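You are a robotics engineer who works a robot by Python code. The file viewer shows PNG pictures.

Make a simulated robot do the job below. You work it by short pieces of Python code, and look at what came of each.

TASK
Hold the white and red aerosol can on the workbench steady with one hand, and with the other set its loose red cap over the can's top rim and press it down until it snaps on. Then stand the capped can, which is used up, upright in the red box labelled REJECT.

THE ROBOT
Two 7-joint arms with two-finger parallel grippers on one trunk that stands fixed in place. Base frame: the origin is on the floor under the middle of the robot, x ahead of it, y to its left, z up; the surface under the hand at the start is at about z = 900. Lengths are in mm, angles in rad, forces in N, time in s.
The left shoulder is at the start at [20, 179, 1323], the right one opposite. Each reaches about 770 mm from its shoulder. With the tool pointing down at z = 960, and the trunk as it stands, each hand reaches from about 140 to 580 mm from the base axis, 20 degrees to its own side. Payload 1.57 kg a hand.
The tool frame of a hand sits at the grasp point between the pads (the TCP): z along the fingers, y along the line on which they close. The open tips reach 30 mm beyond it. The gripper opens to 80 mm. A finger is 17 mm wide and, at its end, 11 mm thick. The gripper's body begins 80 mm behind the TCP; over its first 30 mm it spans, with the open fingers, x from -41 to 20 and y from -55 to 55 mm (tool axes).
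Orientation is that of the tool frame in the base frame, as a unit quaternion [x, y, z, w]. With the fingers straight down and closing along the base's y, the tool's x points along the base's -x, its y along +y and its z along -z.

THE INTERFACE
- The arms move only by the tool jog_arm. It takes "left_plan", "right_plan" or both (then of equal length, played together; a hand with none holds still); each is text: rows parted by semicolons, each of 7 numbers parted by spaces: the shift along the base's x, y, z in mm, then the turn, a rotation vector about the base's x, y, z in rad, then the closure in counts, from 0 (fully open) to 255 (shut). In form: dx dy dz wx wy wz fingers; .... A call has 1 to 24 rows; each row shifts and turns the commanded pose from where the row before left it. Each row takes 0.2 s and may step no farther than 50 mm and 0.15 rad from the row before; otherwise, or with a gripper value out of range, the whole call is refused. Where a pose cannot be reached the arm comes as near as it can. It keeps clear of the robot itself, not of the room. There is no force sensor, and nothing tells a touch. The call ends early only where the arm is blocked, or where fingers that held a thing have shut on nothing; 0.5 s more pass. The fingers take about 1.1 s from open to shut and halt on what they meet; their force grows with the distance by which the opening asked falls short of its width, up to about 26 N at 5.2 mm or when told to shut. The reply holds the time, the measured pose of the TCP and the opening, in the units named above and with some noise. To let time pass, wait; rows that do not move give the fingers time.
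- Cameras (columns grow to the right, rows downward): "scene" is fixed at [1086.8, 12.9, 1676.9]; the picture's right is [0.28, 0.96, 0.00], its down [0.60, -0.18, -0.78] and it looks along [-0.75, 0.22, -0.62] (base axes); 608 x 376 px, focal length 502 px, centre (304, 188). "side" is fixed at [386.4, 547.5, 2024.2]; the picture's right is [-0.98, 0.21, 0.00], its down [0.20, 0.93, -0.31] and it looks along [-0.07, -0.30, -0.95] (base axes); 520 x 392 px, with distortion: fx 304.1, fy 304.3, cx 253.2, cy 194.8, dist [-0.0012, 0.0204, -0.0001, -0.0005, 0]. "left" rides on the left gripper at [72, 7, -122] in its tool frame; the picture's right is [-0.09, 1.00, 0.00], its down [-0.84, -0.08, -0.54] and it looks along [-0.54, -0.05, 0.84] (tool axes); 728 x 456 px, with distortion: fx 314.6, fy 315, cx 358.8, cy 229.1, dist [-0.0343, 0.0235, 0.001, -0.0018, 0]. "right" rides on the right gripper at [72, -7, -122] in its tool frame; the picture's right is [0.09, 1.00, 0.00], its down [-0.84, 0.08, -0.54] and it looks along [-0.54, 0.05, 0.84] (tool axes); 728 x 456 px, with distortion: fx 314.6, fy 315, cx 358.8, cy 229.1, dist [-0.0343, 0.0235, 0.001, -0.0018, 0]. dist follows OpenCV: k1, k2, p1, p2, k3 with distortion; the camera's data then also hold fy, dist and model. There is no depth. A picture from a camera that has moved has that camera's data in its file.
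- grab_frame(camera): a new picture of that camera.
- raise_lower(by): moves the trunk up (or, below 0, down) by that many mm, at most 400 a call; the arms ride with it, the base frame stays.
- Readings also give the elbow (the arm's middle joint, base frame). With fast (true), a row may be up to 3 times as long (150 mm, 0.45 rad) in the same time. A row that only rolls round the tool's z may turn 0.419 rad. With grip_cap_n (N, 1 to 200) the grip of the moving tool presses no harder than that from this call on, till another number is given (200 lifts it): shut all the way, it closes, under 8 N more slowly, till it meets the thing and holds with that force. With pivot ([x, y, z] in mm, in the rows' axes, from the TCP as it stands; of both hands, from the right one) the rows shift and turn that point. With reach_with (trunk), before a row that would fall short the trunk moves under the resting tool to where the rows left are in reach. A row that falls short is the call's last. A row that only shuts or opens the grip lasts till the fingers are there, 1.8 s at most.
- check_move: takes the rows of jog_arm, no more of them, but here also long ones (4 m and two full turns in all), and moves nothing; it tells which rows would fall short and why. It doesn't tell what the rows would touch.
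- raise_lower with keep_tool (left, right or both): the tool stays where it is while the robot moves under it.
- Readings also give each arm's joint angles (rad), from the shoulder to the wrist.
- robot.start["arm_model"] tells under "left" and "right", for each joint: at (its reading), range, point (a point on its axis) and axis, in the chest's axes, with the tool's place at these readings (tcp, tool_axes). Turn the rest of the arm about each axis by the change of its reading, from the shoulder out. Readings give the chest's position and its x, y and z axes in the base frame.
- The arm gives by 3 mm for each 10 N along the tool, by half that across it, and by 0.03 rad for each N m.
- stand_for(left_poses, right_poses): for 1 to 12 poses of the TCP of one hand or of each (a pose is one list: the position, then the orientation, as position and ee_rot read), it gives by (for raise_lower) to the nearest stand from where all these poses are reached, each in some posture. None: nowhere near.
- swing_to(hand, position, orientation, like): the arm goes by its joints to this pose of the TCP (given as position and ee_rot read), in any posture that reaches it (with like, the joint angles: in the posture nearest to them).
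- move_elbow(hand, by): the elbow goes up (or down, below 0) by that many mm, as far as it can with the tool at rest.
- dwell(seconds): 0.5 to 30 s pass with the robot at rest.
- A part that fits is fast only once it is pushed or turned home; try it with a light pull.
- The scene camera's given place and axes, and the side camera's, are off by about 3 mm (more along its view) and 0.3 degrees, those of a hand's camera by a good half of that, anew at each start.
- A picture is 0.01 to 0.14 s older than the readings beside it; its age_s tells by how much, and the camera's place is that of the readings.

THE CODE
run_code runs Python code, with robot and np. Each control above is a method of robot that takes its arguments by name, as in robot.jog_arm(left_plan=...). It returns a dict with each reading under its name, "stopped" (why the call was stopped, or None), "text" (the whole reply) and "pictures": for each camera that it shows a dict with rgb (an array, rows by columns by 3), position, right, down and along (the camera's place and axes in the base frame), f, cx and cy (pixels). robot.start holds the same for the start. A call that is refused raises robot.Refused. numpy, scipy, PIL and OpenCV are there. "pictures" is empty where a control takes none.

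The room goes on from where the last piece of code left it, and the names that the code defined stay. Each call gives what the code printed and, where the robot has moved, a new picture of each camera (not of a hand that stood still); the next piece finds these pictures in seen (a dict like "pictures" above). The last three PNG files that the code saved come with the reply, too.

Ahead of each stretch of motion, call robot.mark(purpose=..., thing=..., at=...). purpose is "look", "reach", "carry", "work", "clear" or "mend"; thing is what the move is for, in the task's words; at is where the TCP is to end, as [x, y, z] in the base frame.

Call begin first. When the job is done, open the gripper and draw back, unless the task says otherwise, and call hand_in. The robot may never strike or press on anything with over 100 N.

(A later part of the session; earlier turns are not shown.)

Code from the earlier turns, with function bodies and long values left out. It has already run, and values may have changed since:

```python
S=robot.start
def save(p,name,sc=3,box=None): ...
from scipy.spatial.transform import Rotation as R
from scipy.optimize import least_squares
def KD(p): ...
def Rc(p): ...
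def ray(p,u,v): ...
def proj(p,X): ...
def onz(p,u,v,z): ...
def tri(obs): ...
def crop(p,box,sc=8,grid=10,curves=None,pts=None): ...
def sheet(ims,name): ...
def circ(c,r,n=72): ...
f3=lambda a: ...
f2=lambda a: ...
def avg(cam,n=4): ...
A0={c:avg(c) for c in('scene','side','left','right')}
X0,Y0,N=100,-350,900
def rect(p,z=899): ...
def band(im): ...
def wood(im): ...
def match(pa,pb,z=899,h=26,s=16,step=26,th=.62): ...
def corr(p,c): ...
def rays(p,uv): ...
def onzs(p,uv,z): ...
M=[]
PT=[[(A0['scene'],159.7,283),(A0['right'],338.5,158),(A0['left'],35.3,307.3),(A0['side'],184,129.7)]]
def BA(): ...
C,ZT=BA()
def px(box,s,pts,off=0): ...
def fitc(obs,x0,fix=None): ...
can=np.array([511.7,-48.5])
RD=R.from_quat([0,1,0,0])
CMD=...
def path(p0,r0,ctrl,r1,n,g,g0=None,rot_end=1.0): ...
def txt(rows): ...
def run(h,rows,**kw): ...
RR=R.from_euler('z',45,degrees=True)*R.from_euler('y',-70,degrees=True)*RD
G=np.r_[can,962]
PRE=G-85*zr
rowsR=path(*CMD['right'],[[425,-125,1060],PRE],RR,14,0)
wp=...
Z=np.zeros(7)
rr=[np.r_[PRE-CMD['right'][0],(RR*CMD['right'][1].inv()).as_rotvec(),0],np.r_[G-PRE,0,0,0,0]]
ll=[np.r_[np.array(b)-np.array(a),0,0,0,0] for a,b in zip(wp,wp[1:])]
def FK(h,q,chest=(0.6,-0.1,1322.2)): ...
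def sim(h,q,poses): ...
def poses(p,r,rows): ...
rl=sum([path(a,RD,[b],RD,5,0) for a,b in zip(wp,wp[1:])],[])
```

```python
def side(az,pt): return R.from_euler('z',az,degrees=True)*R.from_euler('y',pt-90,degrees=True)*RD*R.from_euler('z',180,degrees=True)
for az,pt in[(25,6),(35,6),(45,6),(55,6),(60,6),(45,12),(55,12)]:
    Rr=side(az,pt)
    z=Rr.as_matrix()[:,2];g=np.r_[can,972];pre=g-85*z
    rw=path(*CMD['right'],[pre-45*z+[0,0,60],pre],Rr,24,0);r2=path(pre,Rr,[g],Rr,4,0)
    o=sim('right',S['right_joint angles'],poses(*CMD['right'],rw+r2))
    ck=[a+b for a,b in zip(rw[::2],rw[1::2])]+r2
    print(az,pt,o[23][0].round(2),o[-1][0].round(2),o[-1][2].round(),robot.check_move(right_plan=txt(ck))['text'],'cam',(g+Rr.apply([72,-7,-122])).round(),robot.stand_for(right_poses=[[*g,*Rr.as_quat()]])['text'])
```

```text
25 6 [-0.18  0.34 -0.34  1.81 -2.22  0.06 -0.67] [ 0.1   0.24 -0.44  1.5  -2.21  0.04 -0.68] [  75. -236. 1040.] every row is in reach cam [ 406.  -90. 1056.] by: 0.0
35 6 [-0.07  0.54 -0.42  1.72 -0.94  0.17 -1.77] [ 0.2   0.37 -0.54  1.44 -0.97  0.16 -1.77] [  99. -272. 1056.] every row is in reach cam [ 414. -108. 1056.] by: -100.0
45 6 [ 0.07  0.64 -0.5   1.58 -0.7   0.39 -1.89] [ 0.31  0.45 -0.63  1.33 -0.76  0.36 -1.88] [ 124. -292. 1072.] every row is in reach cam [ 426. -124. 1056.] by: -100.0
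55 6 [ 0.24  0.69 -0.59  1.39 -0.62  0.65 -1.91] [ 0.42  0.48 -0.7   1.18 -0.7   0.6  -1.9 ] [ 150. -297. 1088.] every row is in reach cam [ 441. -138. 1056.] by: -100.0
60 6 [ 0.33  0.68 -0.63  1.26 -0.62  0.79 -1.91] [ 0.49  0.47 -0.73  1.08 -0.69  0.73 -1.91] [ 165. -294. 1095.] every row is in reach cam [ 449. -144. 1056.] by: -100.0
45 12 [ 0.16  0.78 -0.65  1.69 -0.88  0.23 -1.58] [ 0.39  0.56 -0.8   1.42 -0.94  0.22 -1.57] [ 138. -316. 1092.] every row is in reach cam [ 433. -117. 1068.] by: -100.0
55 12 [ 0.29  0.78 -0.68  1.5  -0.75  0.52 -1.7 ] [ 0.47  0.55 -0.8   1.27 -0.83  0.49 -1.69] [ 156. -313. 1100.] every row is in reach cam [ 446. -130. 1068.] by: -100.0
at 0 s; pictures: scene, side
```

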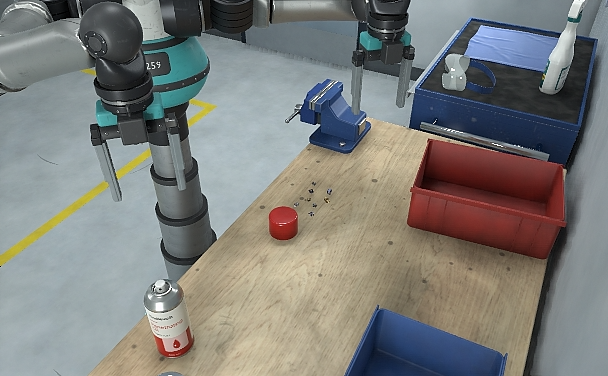

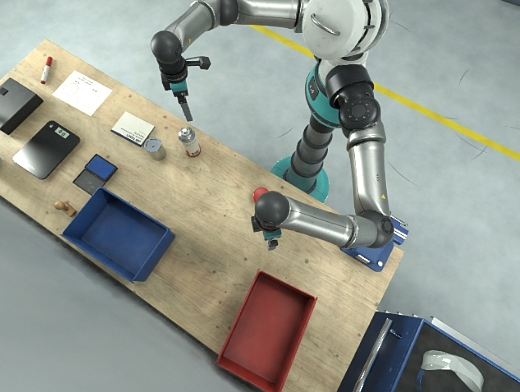

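```python
RR=side(52,6);zr=RR.as_matrix()[:,2];G=np.r_[can,974];PRE=G-85*zr
rw=path(*CMD['right'],[PRE-45*zr+[0,0,60],PRE],RR,24,0)
print(max(np.linalg.norm(r[3:6]) for r in rw))
body=np.array([[x,y,z] for x in(-9,9) for y in(-55,-40,40,55) for z in(30,0,-40)]+[[x,y,-80] for x in(-41,20) for y in(-60,0,60)]+[[95,-7,-110]])
dm=[]
for p,r in poses(*CMD['right'],rw):
    W=p+r.apply(body);dr=np.clip(np.linalg.norm(W[:,:2]-can,axis=1)-32,0,None);dz=np.clip(W[:,2]-1059,0,None);dm.append((np.hypot(dr,dz).min(),W[:,2].min()))
dm=np.array(dm);print(dm.min(0))
ck=robot.check_move(right_plan=txt(rw))['text'];print(ck)
if dm[:,0].min()>20 and dm[:,1].min()>925 and ck.startswith('every'):
    robot.mark(purpose='reach',thing='white and red aerosol can',at=G.tolist())
    r=run('right',rw)
```

```text
0.13656956620852823
[ 17.43887781 950.47179873]
every row is in reach
at 0 s; pictures: scene, side
```

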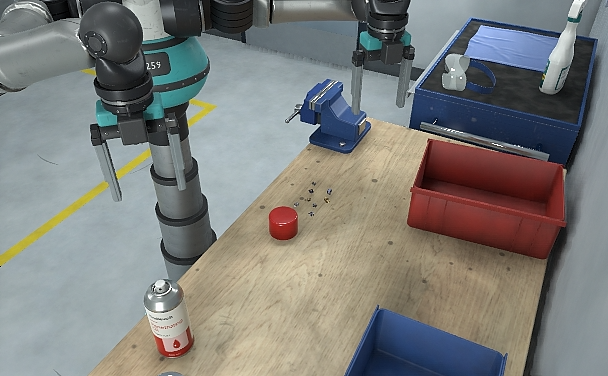

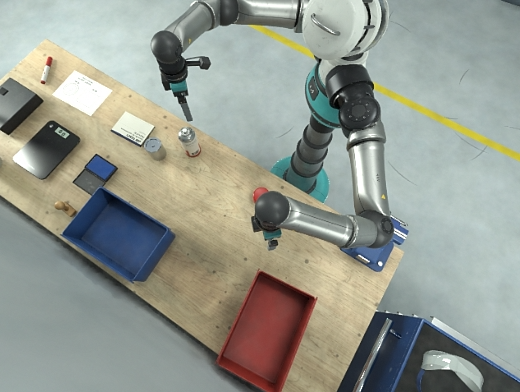

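```python
PRE=G-90*zr
rw=path(*CMD['right'],[PRE-85*zr+[0,0,70],PRE],RR,24,0,rot_end=.93)
print(max(np.linalg.norm(r[3:6]) for r in rw))
dm=[]
for p,r in poses(*CMD['right'],rw):
    W=p+r.apply(body);dr=np.clip(np.linalg.norm(W[:,:2]-can,axis=1)-32,0,None);dz=np.clip(W[:,2]-1059,0,None);dm.append((np.hypot(dr,dz).min(),W[:,2].min()))
dm=np.array(dm);print(dm.min(0))
ck=robot.check_move(right_plan=txt(rw))['text'];print(ck)
if dm[:,0].min()>25 and dm[:,1].min()>925 and ck.startswith('every'):
    robot.mark(purpose='reach',thing='white and red aerosol can',at=G.tolist())
    r=run('right',rw)
```

```text
0.14692666484506986
[ 39.05827461 950.99444105]
every row is in reach
t: 5.2
left_position: [315.2, 397.4, 1224.6]
left_ee_rot: [0.0, 1.0, -0.001, -0.001]
left_grip_width: 80.0
left_joint angles: [1.161, 1.436, -0.721, 1.845, 1.642, -2.012, 0.401]
left_elbow: [81.5, 466.4, 1322.7]
right_position: [456.8, -118.2, 982.9]
right_ee_rot: [0.668, 0.326, 0.6, -0.296]
right_grip_width: 80.2
right_joint angles: [0.25, 0.768, -0.712, 1.459, -0.391, 0.525, -2.065]
right_elbow: [94.5, -367.3, 1112.3]
right joints allow a turn about the tool's z of: [6.109, -1.396]
trunk travel left (down, up): [-376.0, 194.0]
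chest position: [0.6, -0.0, 1321.7]
chest axes: [[1.0, 0.0, 0.0], [0.0, 1.0, -0.0001], [0.0, 0.0001, 1.0]]
cmd [ 456.6 -119.   983.4] err [ 0.2  0.8 -0.5] [0.0023 0.0036 0.0043]
at 5 s; pictures: scene, right, side
```

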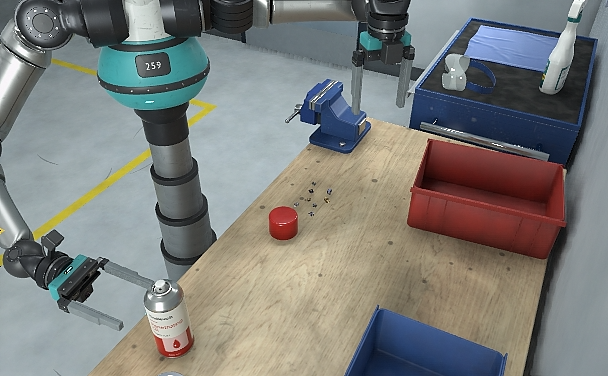

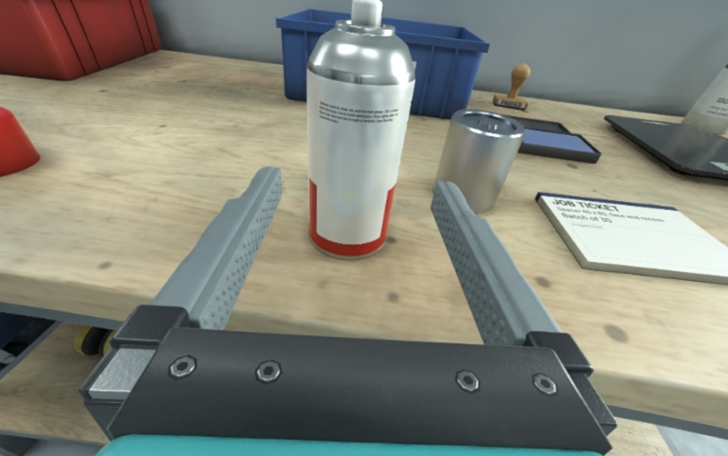

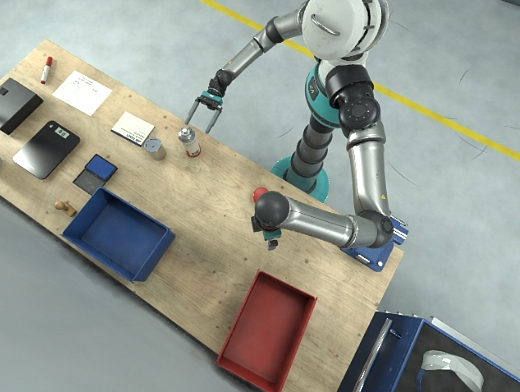

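```python
_rect=rect
def rect(p,z=899):
    xs,ys=np.meshgrid(np.arange(N)+X0,np.arange(1100)+Y0,indexing='ij')
    W=np.stack([xs,ys,np.full(xs.shape,z)],-1).astype(float);Xc=(W-p['position'])@Rc(p).T
    im=_rect(p,z);im[(Xc[...,2]<20)|(np.hypot(Xc[...,0],Xc[...,1])>1.6*Xc[...,2])]=0;return im
R1=avg('right')
def addview(V,others):
    for o in others:
        m=match(C(V),C(o),z=ZT,s=9)
        if len(m)>3: M.append((V,o,m))
addview(R1,[A0['scene'],A0['right'],A0['left']])
C,ZT=BA()
print(tri([(C(p),u,v) for p,u,v in PT[0]]))
print('cap top',tri([(C(A0['scene']),282.6,214.7),(C(A0['left']),202,86)]))
nz=tri([(C(p),u,v) for p,u,v in PT[0]])[0];can=nz[:2]
cv=[circ([*can,ZT],32),circ([*can,ZT+126.5],32),circ([*can,nz[2]],7.5),circ([*can,ZT+147],15)]
sheet([crop(C(R1),(290,0,430,270),4,20,curves=cv),crop(C(R1),(295,0,425,110),8,10)],'a.png')
```

```text
scene [ 3.5 -2.2  5.6] [-0.0038  0.0067  0.0018] [1.2 1.2 1.7]
side [2.5 1.9 2.3] [-0.0004 -0.0025 -0.0029] [1.4 1.4 2.1]
left [ 0.5 -2.  -0.7] [-0.0023  0.0001  0.0014] [1.  0.6 1.3]
right [0.7 0.2 0.1] [-0.0023  0.0035  0.003 ] [0.4 0.4 1.2]
z 898.4896448418191 1.011844510517579
scene side 193 [0.11 0.08]
scene left 126 [0.1  0.07]
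scene right 115 [0.11 0.11]
side left 144 [0.12 0.1 ]
side right 186 [0.1  0.11]
left right 103 [0.07 0.08]
right scene 131 [0.13 0.18]
right right 112 [0.12 0.21]
right left 109 [0.12 0.16]
(array([ 510.52311706,  -47.2813448 , 1058.30712742]), [0.2, 0.1, 0.3, 0.5])
cap top (array([282.80014834, 212.32960132, 942.9849206 ]), [0.2, 0.2])
at 5 s; pictures: a.png
```

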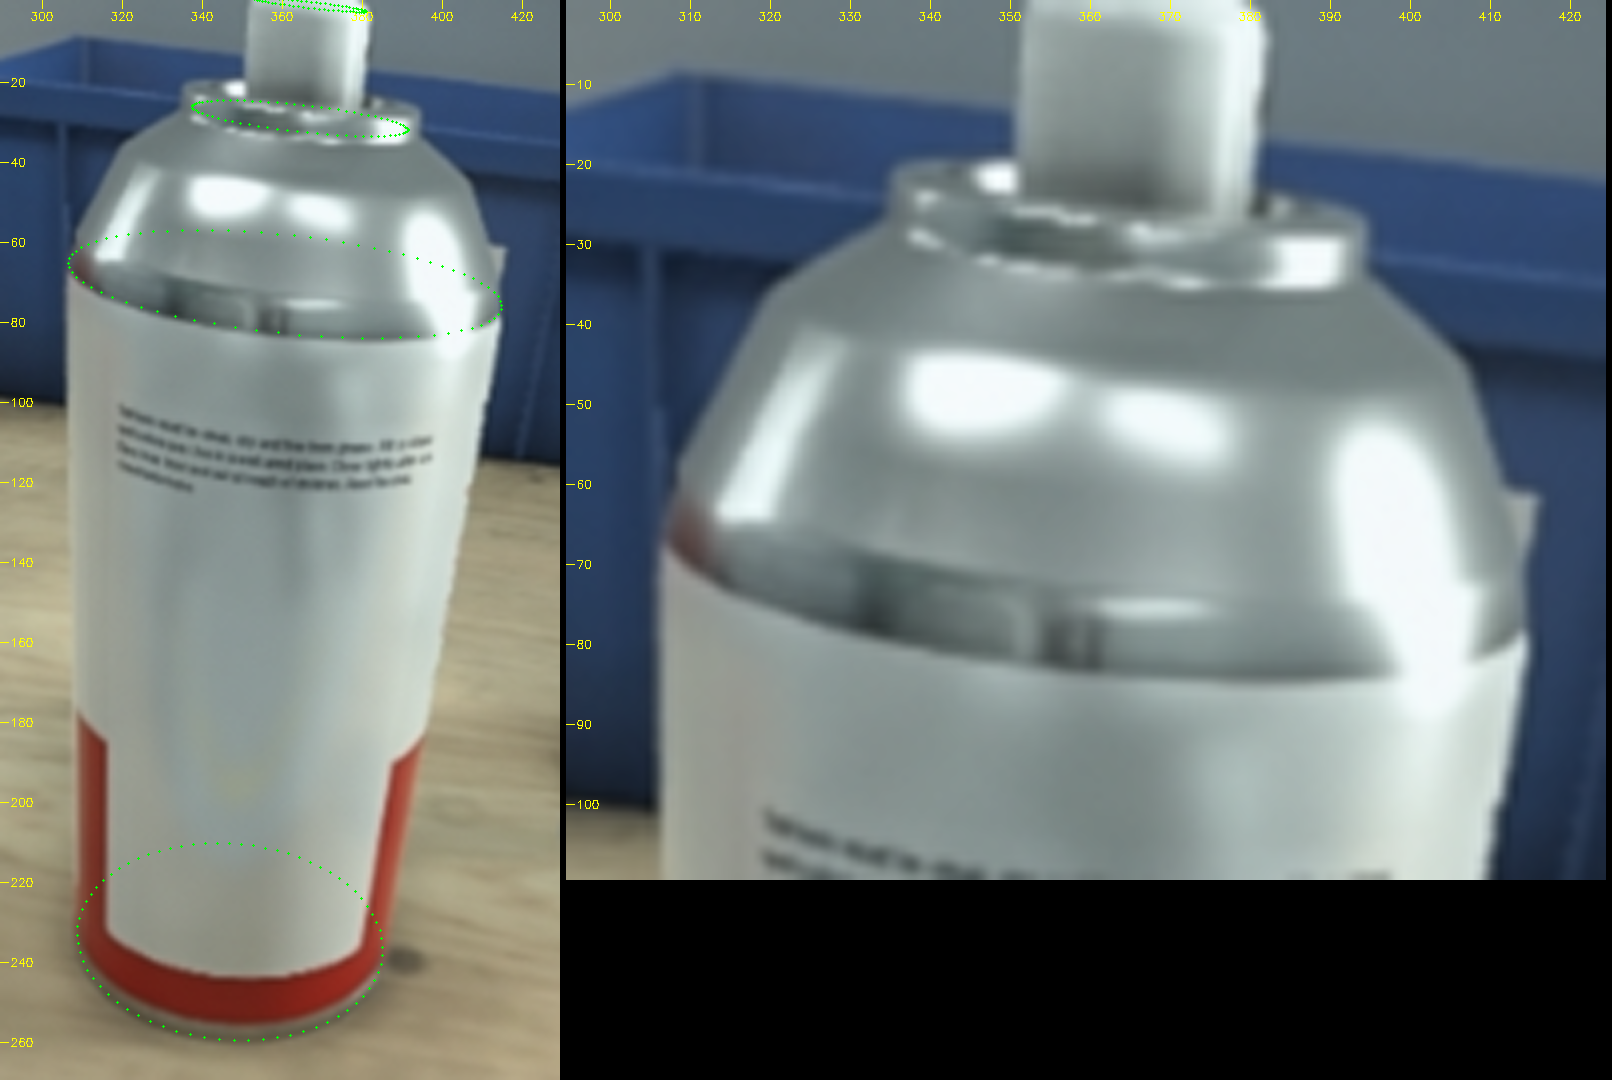

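```python
G=np.r_[can,974]
robot.mark(purpose='reach',thing='white and red aerosol can',at=G.tolist())
r=run('right',path(*CMD['right'],[G],RR,7,0)+[np.zeros(7),np.r_[np.zeros(6),255]])
```

```text
t: 8.0
left_position: [315.1, 397.3, 1224.7]
left_ee_rot: [0.0, 1.0, -0.001, -0.001]
left_grip_width: 80.0
left_joint angles: [1.161, 1.436, -0.723, 1.845, 1.642, -2.011, 0.401]
left_elbow: [81.5, 466.4, 1322.7]
right_position: [510.0, -47.1, 973.6]
right_ee_rot: [0.668, 0.325, 0.601, -0.294]
right_grip_width: 65.4
right_joint angles: [0.457, 0.543, -0.855, 1.241, -0.428, 0.459, -2.068]
right_elbow: [150.8, -310.2, 1098.3]
right joints allow a turn about the tool's z of: [6.109, -1.222]
trunk travel left (down, up): [-376.0, 194.0]
chest position: [0.6, -0.1, 1322.2]
chest axes: [[1.0, 0.0, 0.0], [0.0, 1.0, 0.0], [0.0, 0.0, 1.0]]
cmd [510.5 -47.3 974. ] err [-0.5  0.2 -0.4] [ 0.0015  0.0015 -0.    ]
at 8 s; pictures: scene, right, side
```

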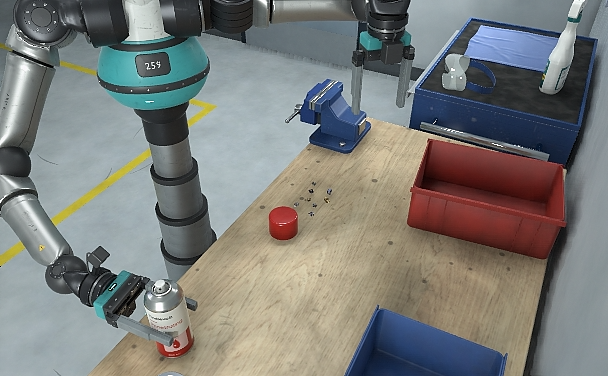

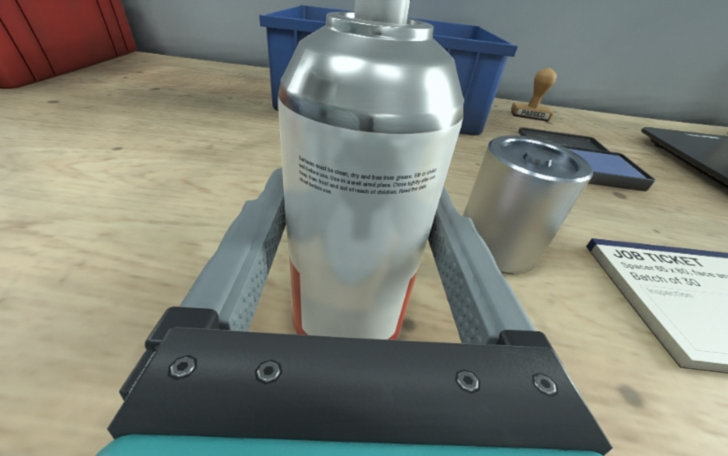

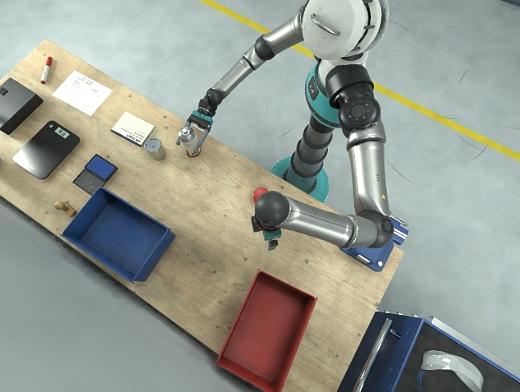

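```python
cap=np.array([283.1,212.4])
RL=R.from_euler('z',50,degrees=True)*RD
rw=path(*CMD['left'],[[*cap,1130],[*cap,1010]],RL,11,0)
wp=[[*cap,1010],[*cap,937],[*cap,1050],[*can,1115],[*can,1045],[*can,1150],[400,300,1210],[322,603,1210],[322,603,1060]]
ll=[np.r_[np.array(b)-np.array(a),0,0,0,0] for a,b in zip(wp,wp[1:])]
ck=robot.check_move(left_plan=txt(rw+ll))['text'];print(ck)
if ck.startswith('every'):
    robot.mark(purpose='reach',thing='red cap',at=[*cap,937])
    r=run('left',rw)
```

```text
every row is in reach
t: 10.7
left_position: [284.1, 209.4, 1009.2]
left_ee_rot: [-0.422, 0.906, 0.002, 0.002]
left_grip_width: 80.0
left_joint angles: [0.73, 1.121, -1.031, 2.285, 1.157, -1.611, 1.93]
left_elbow: [129.2, 432.0, 1221.6]
right_position: [510.0, -47.1, 973.6]
right_ee_rot: [0.668, 0.325, 0.601, -0.294]
right_grip_width: 65.4
right_joint angles: [0.457, 0.543, -0.855, 1.241, -0.428, 0.461, -2.068]
right_elbow: [150.8, -310.2, 1098.3]
left joints allow a turn about the tool's z of: [4.887, -1.047]
trunk travel left (down, up): [-376.0, 194.0]
chest position: [0.6, -0.2, 1322.2]
chest axes: [[1.0, 0.0, 0.0], [0.0, 1.0, 0.0001], [0.0, -0.0001, 1.0]]
cmd [ 283.1  212.4 1010. ] err [ 1.  -3.  -0.8] [ 0.0053 -0.0019 -0.0009]
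at 11 s; pictures: scene, left, side
```

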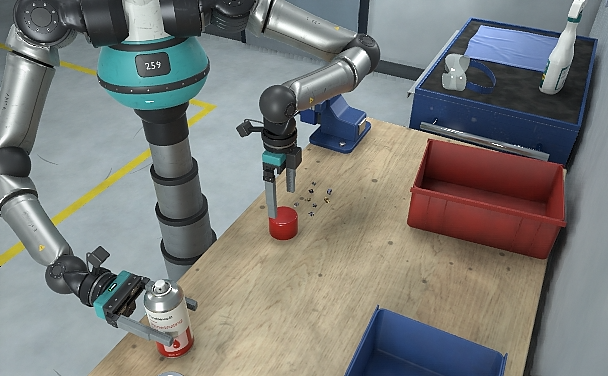

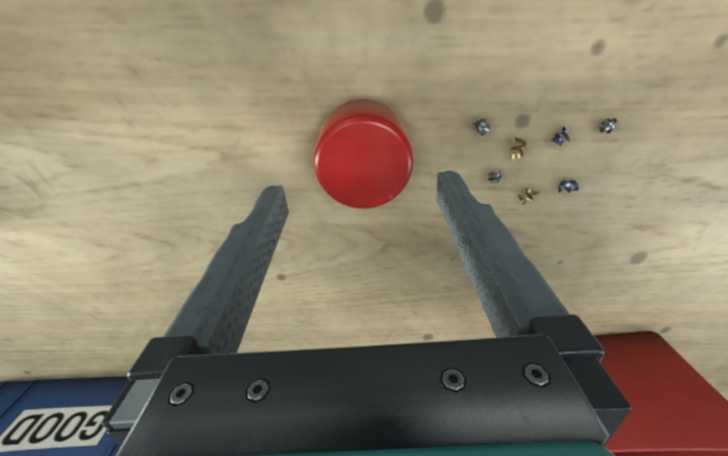

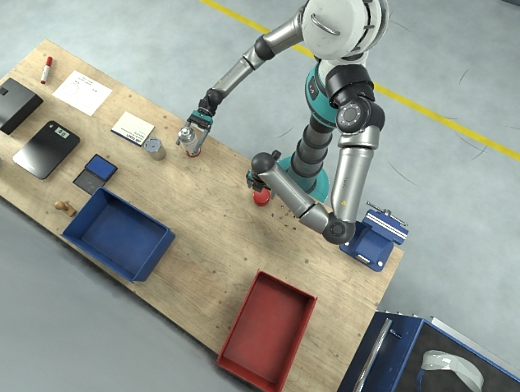

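```python
g=robot.grab_frame(camera='left');print(g['text'],g['pictures']['left']['position'],seen['left']['position'])
L1=avg('left');R2=avg('right');SC1=avg('scene')
addview(L1,[A0['scene'],A0['side'],A0['left']])
C,ZT=BA()
nz=tri([(C(p),u,v) for p,u,v in PT[0]])[0];can=nz[:2];print(nz)
ct=tri([(C(A0['scene']),282.6,214.7),(C(A0['left']),202,86)])[0];print(ct)
cap=ct[:2]
cc=[circ([*cap,ZT],32),circ([*cap,ct[2]-2.5],31.5)]
cv=[circ([*can,ZT],32),circ([*can,ZT+126.5],32.2),circ([*can,nz[2]],7.5),circ([*can,ZT+147],16)]
sheet([crop(C(L1),(300,85,430,220),7,10,curves=cc),crop(C(SC1),(130,270,210,376),8,curves=cv)],'a.png')
sheet([crop(C(R2),(260,0,480,160),6,20,curves=cv)],'b.png')
```

```text
taken [ 232.8  159.9 1132.5] [ 232.8  159.9 1132.5]
scene [ 2.9 -4.3  5.6] [-0.0037  0.0064  0.0013] [0.9 0.8 1.1]
side [4.6 0.6 0.8] [-0.0004 -0.0028 -0.0035] [1.2 1.1 1.5]
left [-0.5 -3.1 -3.2] [-0.0028 -0.0001 -0.0001] [0.5 0.4 0.8]
right [ 0.2 -0.2 -2.1] [-0.0023  0.0034  0.0025] [0.3 0.3 0.9]
z 899.9277930171367 0.6076411569451382
scene side 193 [0.11 0.08]
scene left 126 [0.1  0.07]
scene right 115 [0.11 0.1 ]
side left 144 [0.12 0.1 ]
side right 186 [0.1  0.11]
left right 103 [0.07 0.09]
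right scene 131 [0.13 0.18]
right right 112 [0.12 0.21]
right left 109 [0.13 0.18]
left scene 67 [0.16 0.09]
left side 66 [0.16 0.11]
left left 36 [0.12 0.1 ]
[ 508.94522699  -47.78767231 1059.78748371]
[280.95321661 211.80198002 944.41846108]
at 11 s; pictures: a.png, b.png
```

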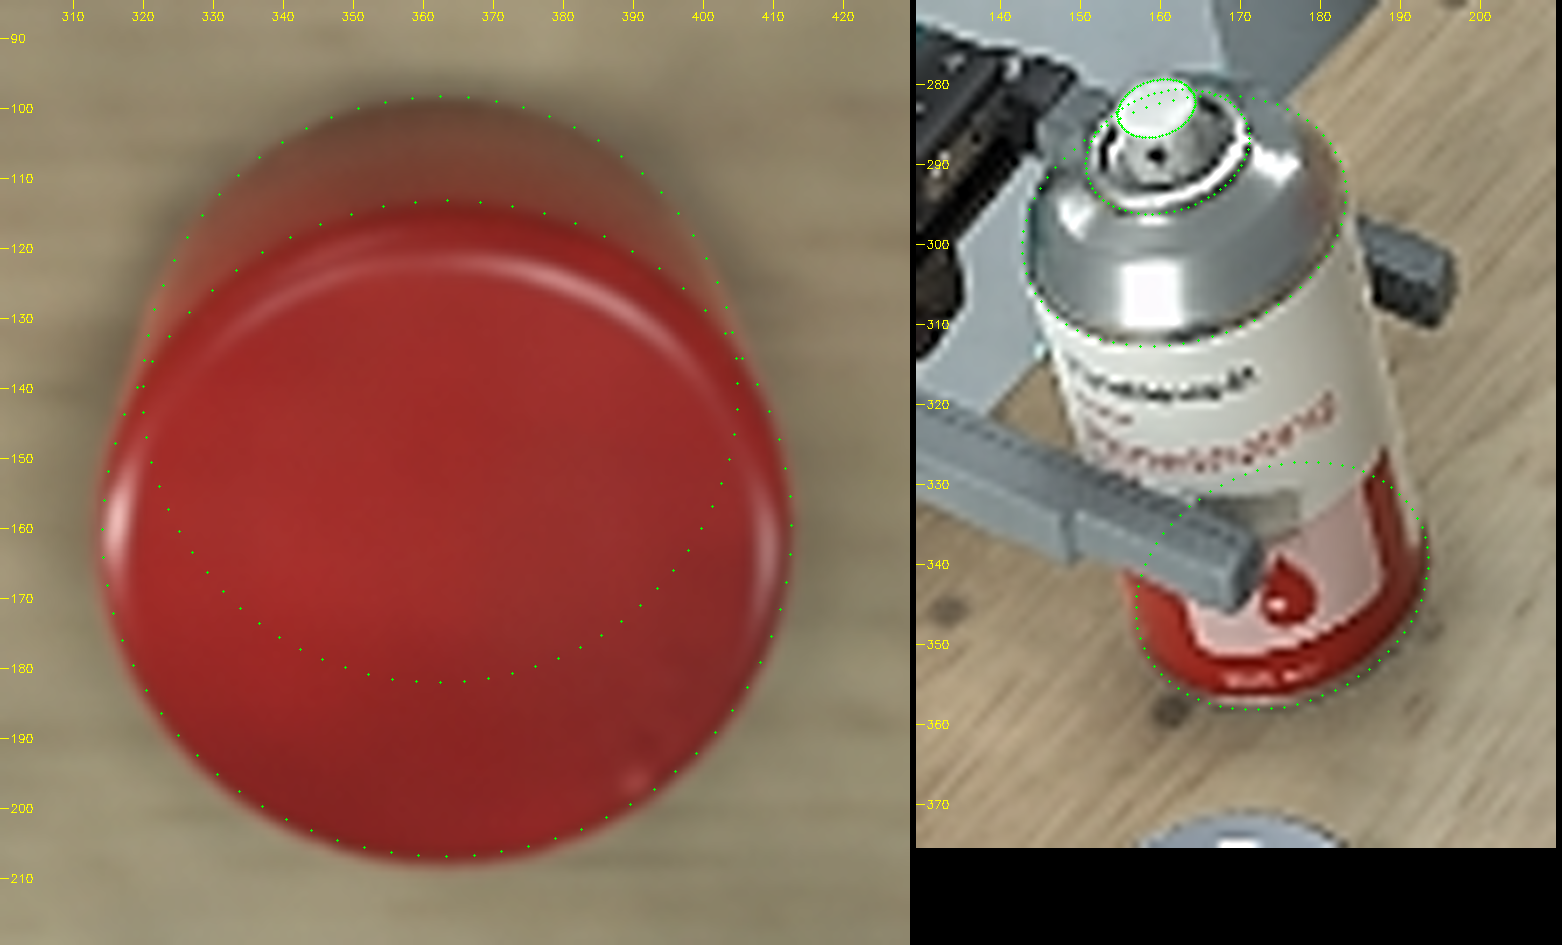

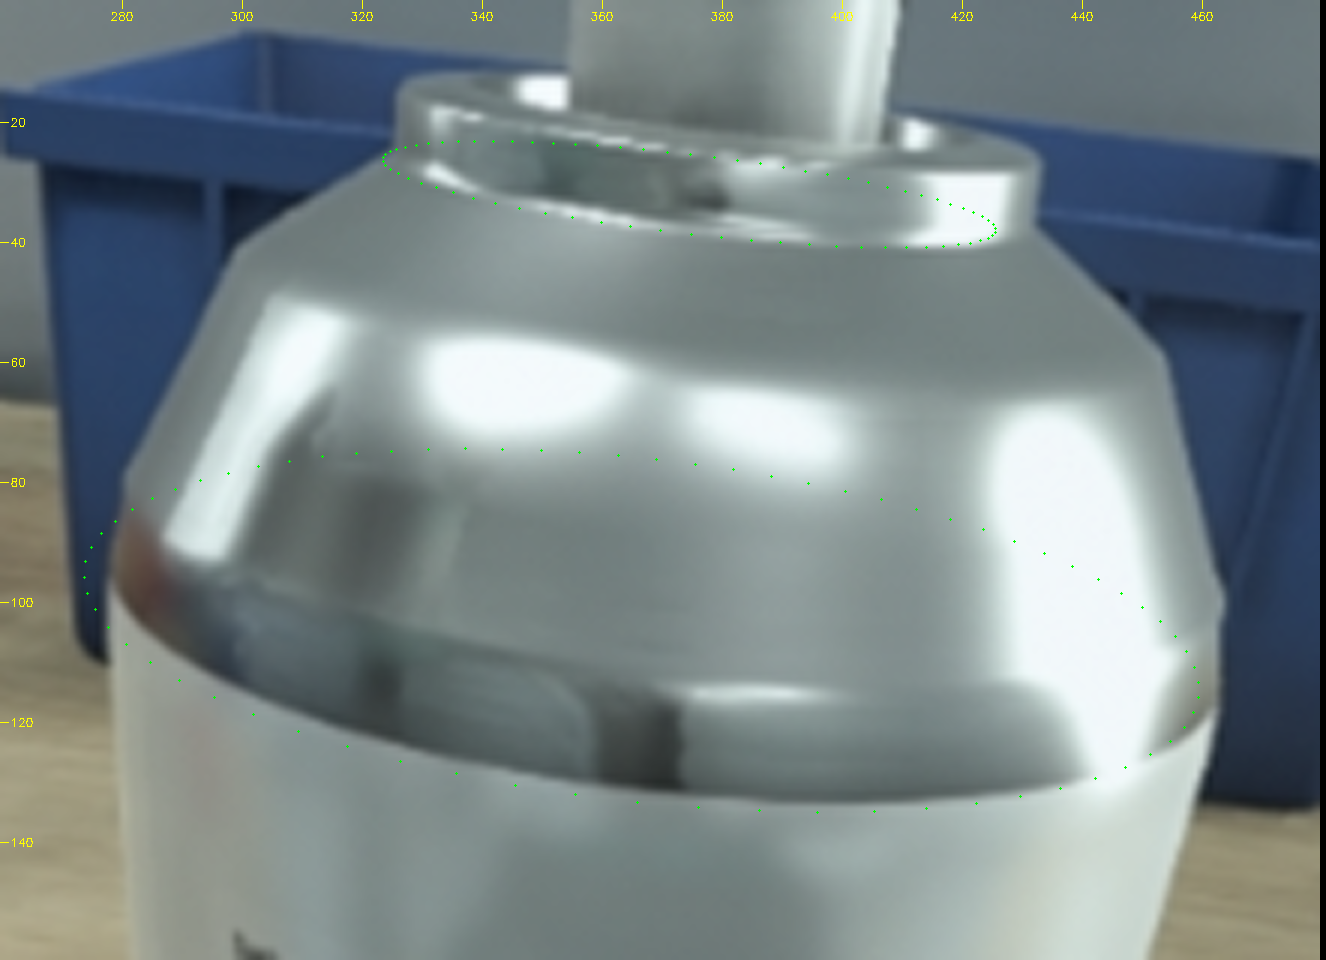

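```python
def toolcam(p,r,h):
    q=dict(p);Rm=R.from_quat(r[h+'_ee_rot']).as_matrix()
    q['position']=Rm.T@(np.array(p['position'])-r[h+'_position'])
    for k in('right','down','along'): q[k]=Rm.T@np.array(p[k])
    return q
TL=toolcam(C(L1),r,'left');TR=toolcam(C(R2),r,'right');TL0=toolcam(L1,r,'left');TR0=toolcam(R2,r,'right')
print(TL['position'],TL0['position'],TR['position'],TR0['position'])
for T in(TL,TL0):
    print('L tips',onzs(T,[(282.5,186),(288.5,211),(438,172.5),(437,200)],30).round(1).tolist(),'screws',onzs(T,[(180.5,393.5),(257.5,389.5),(453,379),(536,374)],-90).round(1).tolist())
for T in(TR,TR0):
    print('R tips',onzs(T,[(280,168),(281.5,194.5),(437,181.5),(431,207)],30).round(1).tolist(),'screws',onzs(T,[(182,367),(268.5,371),(467.5,380.5),(544.5,383.5)],-90).round(1).tolist())
sheet([crop(L1,(240,160,480,240),7,10)],'a.png')
```

```text
[  74.83945832    7.33583841 -124.6684726 ] [  70.24398155    7.65836817 -123.66067464] [  73.32774317   -6.20205714 -124.48140242] [  71.97142891   -6.27694875 -122.83644954]
L tips [[6.5, -39.9, 30.0], [-9.0, -40.0, 30.0], [6.7, 43.3, 30.0], [-9.7, 43.4, 30.0]] screws [[16.8, -33.7, -90.0], [16.9, -18.0, -90.0], [16.8, 20.3, -90.0], [16.7, 36.0, -90.0]]
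L tips [[3.0, -39.0, 30.0], [-12.4, -39.0, 30.0], [3.0, 43.5, 30.0], [-13.2, 43.6, 30.0]] screws [[14.4, -31.9, -90.0], [14.4, -16.8, -90.0], [14.2, 20.2, -90.0], [14.1, 35.4, -90.0]]
R tips [[7.6, -40.5, 30.0], [-7.9, -40.3, 30.0], [7.6, 42.8, 30.0], [-8.0, 42.9, 30.0]] screws [[18.1, -33.5, -90.0], [18.3, -17.7, -90.0], [18.3, 20.2, -90.0], [18.5, 35.8, -90.0]]
R tips [[7.2, -40.9, 30.0], [-8.1, -40.7, 30.0], [7.4, 41.4, 30.0], [-8.0, 41.6, 30.0]] screws [[19.4, -32.4, -90.0], [19.7, -17.3, -90.0], [20.0, 18.6, -90.0], [20.2, 33.2, -90.0]]
at 11 s; pictures: a.png
```

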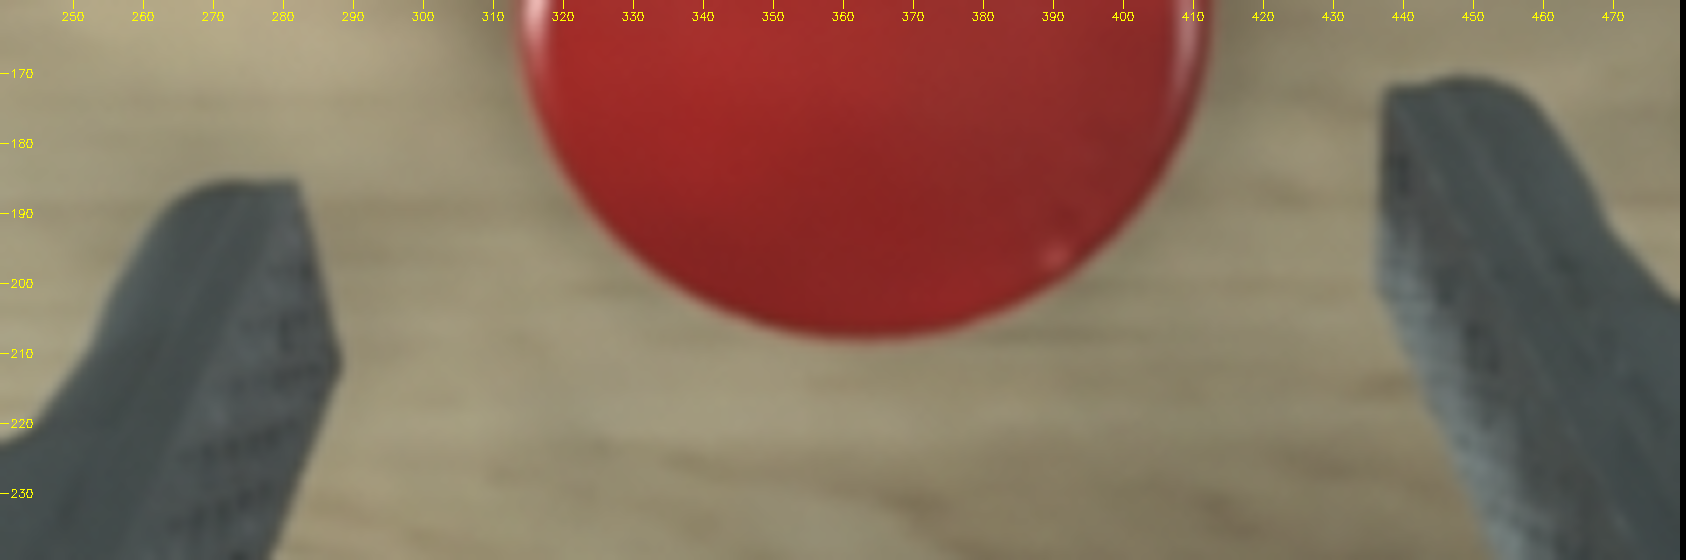

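```python
tg=np.r_[CMD['left'][0][:2]+[-2.2,-.5],938.5]
robot.mark(purpose='reach',thing='red cap',at=tg.tolist())
r=run('left',path(*CMD['left'],[tg+[0,0,45],tg],RL,6,0)+[np.zeros(7),np.r_[np.zeros(6),255]])
rg=r
```

```text
t: 13.2
left_position: [280.5, 211.1, 939.3]
left_ee_rot: [-0.422, 0.906, 0.004, 0.001]
left_grip_width: 64.9
left_joint angles: [0.628, 1.08, -1.15, 2.159, 0.984, -1.445, 1.895]
left_elbow: [122.5, 423.8, 1197.3]
right_position: [510.1, -47.2, 973.6]
right_ee_rot: [0.668, 0.325, 0.601, -0.294]
right_grip_width: 65.4
right_joint angles: [0.457, 0.543, -0.853, 1.241, -0.428, 0.461, -2.068]
right_elbow: [150.8, -310.2, 1098.3]
left joints allow a turn about the tool's z of: [5.061, -1.745]
trunk travel left (down, up): [-376.0, 194.0]
chest position: [0.6, -0.1, 1322.3]
chest axes: [[1.0, 0.0, 0.0], [0.0, 1.0, 0.0], [0.0, 0.0, 1.0]]
cmd [280.9 211.9 938.5] err [-0.4 -0.8  0.8] [ 0.0081  0.0016 -0.0009]
at 13 s; pictures: scene, left, side
```

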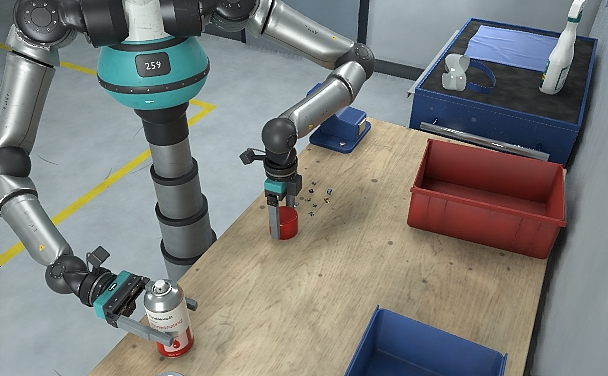

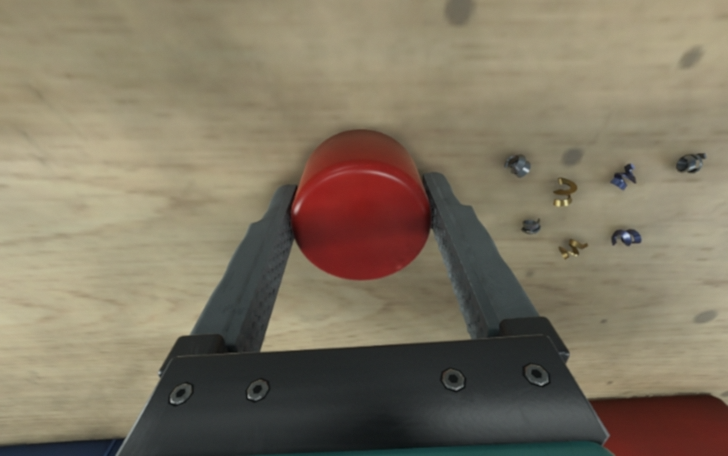

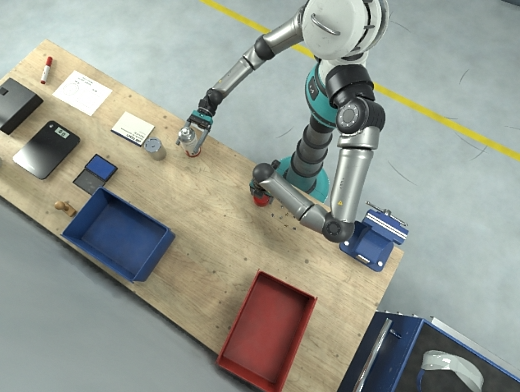

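```python
L2=avg('left')
RL2=R.from_rotvec([.006,.001,0])*RL
tg=np.array([510,-47.5,1112])
p0=CMD['left'][0]
rw=path(*CMD['left'],[p0+[0,0,150],[430,42,1150],tg],RL2,15,255)
print(np.array([[np.linalg.norm(p[:2]-can),p[2]-39.3] for p,_ in poses(*CMD['left'],rw)]).round().tolist())
ck=robot.check_move(left_plan=txt(rw))['text'];print(ck)
if ck.startswith('every'):
    robot.mark(purpose='carry',thing='red cap',at=[510,-47.5,1070])
    r=run('left',rw)
```

```text
[[345.0, 913.0], [342.0, 933.0], [333.0, 958.0], [317.0, 984.0], [294.0, 1009.0], [265.0, 1032.0], [232.0, 1050.0], [196.0, 1064.0], [159.0, 1075.0], [123.0, 1081.0], [89.0, 1083.0], [59.0, 1083.0], [33.0, 1080.0], [13.0, 1076.0], [1.0, 1073.0]]
every row is in reach
t: 16.6
left_position: [510.8, -49.6, 1110.6]
left_ee_rot: [-0.422, 0.907, 0.005, 0.002]
left_grip_width: 64.9
left_joint angles: [1.478, -0.091, -1.333, 0.745, 1.319, -1.676, 1.684]
left_elbow: [308.9, 122.9, 1301.9]
right_position: [510.0, -47.0, 973.6]
right_ee_rot: [0.668, 0.326, 0.601, -0.294]
right_grip_width: 65.4
right_joint angles: [0.459, 0.545, -0.855, 1.246, -0.428, 0.456, -2.065]
right_elbow: [153.2, -312.3, 1096.4]
left joints allow a turn about the tool's z of: [4.712, -1.396]
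trunk travel left (down, up): [-376.0, 194.0]
chest position: [0.1, -0.1, 1321.4]
chest axes: [[1.0, 0.0, 0.0], [0.0, 1.0, 0.0003], [0.0, -0.0003, 1.0]]
cmd [ 510.   -47.5 1112. ] err [ 0.8 -2.1 -1.4] [ 0.0047 -0.0004 -0.0017]
at 17 s; pictures: scene, left, side
```

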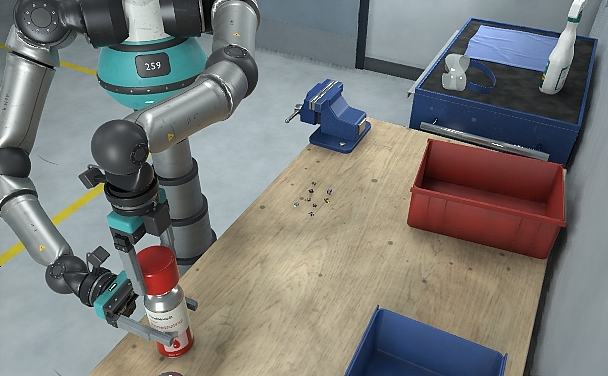

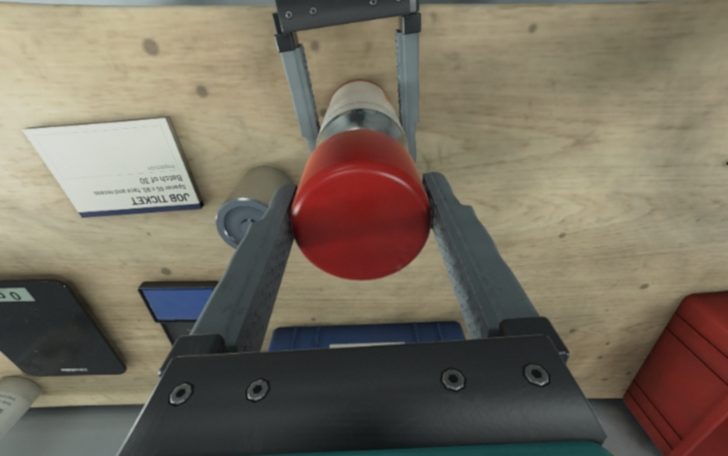

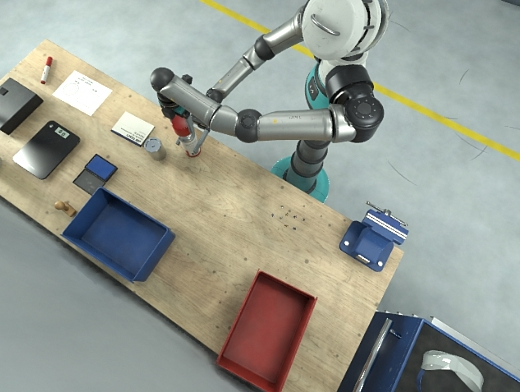

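```python
L3=avg('left');SC3=avg('scene')
def locate(V):
    # pose of a hand view from the bench grain, in the frame of the adjusted cameras
    p=C(V);W=[];U=[]
    for o in(A0['scene'],A0['right'],A0['side']):
        m=match(p,C(o),z=ZT,s=9)
        if len(m): W.append(onzs(C(o),m[:,2:],ZT));U.append(m[:,:2])
    W=np.vstack(W);U=np.vstack(U)
    s=least_squares(lambda c:(proj(corr(p,c),W)-U).ravel(),np.zeros(6),loss='soft_l1',f_scale=.3,x_scale=[1,1,1,.003,.003,.003])
    print('locate',len(W),s.x.round(4),np.median(np.abs(s.fun)).round(2));return corr(p,s.x)
l3=locate(L3)
cv=[circ([510,-47.8,ZT],32.2),circ([510,-47.8,ZT+126.5],32.2),circ([510.8,-49.6,1071.3],32)]
sheet([crop(l3,(295,70,425,180),7,10),crop(l3,(295,70,425,180),7,10,curves=cv)],'a.png')
sheet([crop(C(SC3),(120,235,210,365),8,10,curves=cv+[circ([510.8,-49.6,1113.3],31.5)])],'b.png')
```

```text
locate 282 [-1.209e-01  9.522e-01 -1.610e-01  6.000e-04  0.000e+00 -1.300e-03] 0.05
at 17 s; pictures: a.png, b.png
```

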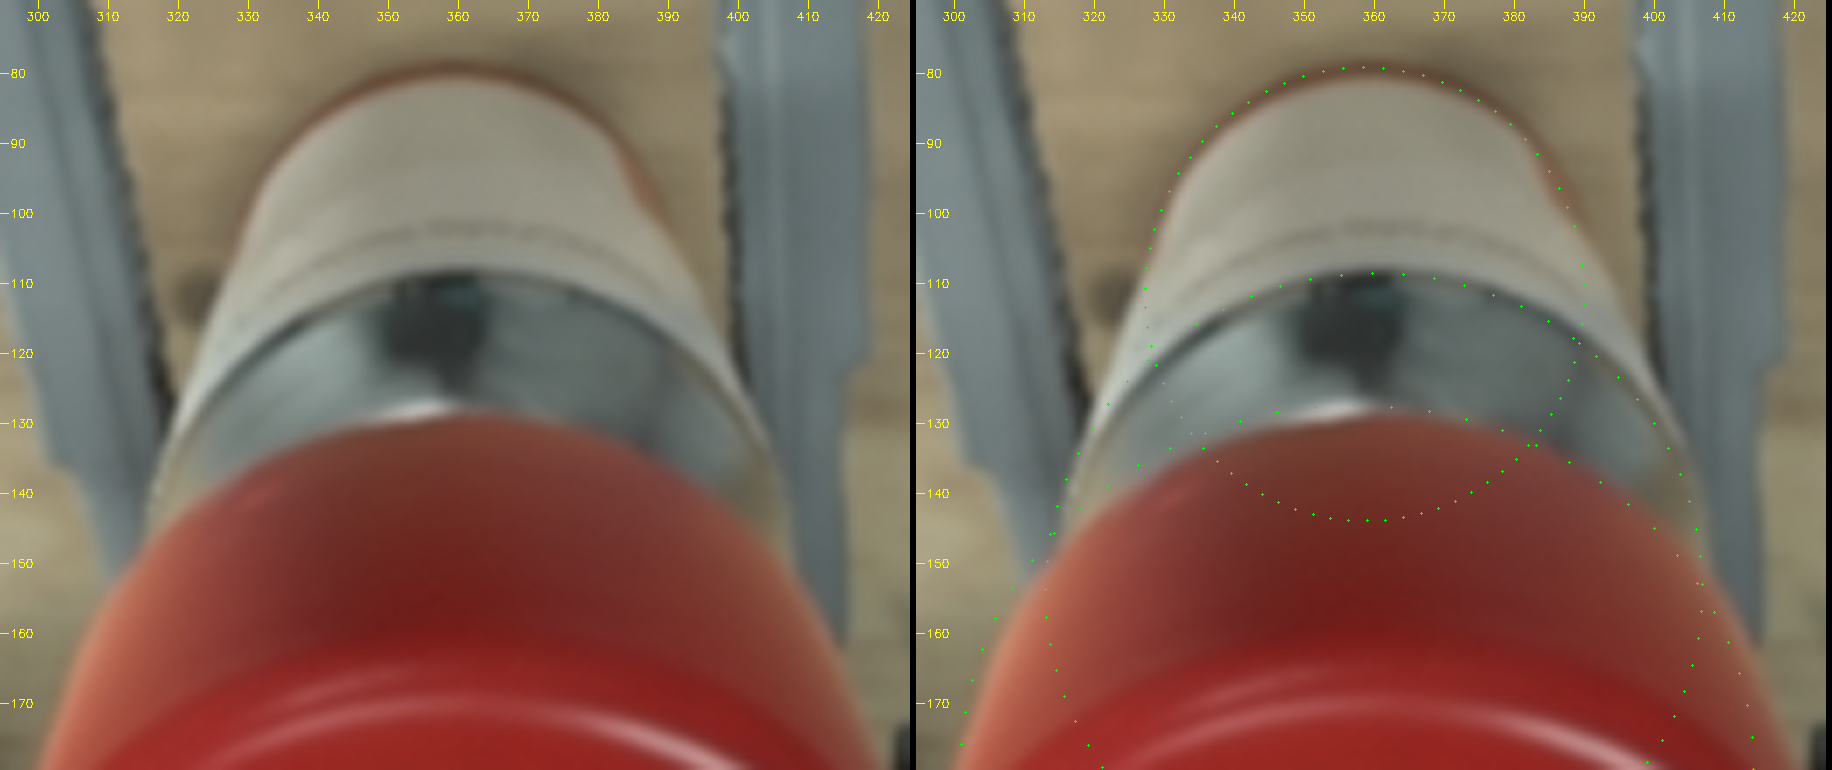

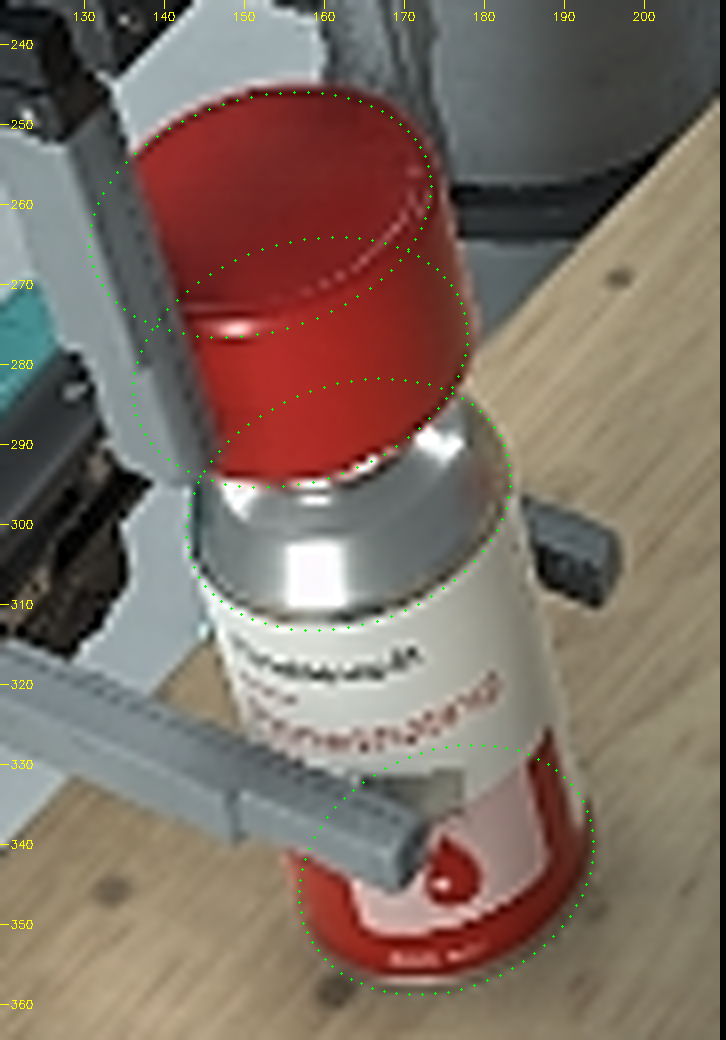

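```python
RL2=R.from_rotvec([.005,.001,0])*RL
tg=np.array([509.6,-47.9,1076.5])
robot.mark(purpose='carry',thing='red cap',at=tg.tolist())
r=run('left',path(*CMD['left'],[tg],RL2,5,255))
L4=avg('left');R4=avg('right');SC4=avg('scene')
sheet([crop(R4,(220,0,520,170),5,20)],'a.png')
sheet([crop(L4,(295,70,425,180),7,10),crop(SC4,(120,245,210,335),8,10)],'b.png')
```

```text
t: 17.8
left_position: [509.7, -48.1, 1076.5]
left_ee_rot: [-0.422, 0.907, 0.004, 0.001]
left_grip_width: 64.9
left_joint angles: [1.414, -0.084, -1.347, 0.754, 1.286, -1.621, 1.684]
left_elbow: [303.9, 126.1, 1282.0]
right_position: [510.1, -47.0, 973.6]
right_ee_rot: [0.668, 0.325, 0.601, -0.294]
right_grip_width: 65.4
right_joint angles: [0.457, 0.546, -0.855, 1.246, -0.428, 0.457, -2.065]
right_elbow: [153.2, -312.3, 1096.4]
left joints allow a turn about the tool's z of: [4.712, -1.396]
trunk travel left (down, up): [-376.0, 194.0]
chest position: [0.2, 0.3, 1321.4]
chest axes: [[1.0, 0.0, -0.0001], [0.0, 1.0, -0.0001], [0.0001, 0.0001, 1.0]]
cmd [ 509.6  -47.9 1076.5] err [ 0.1 -0.2  0. ] [ 0.0031  0.0006 -0.0017]
at 18 s; pictures: scene, left, side, a.png, b.png
```

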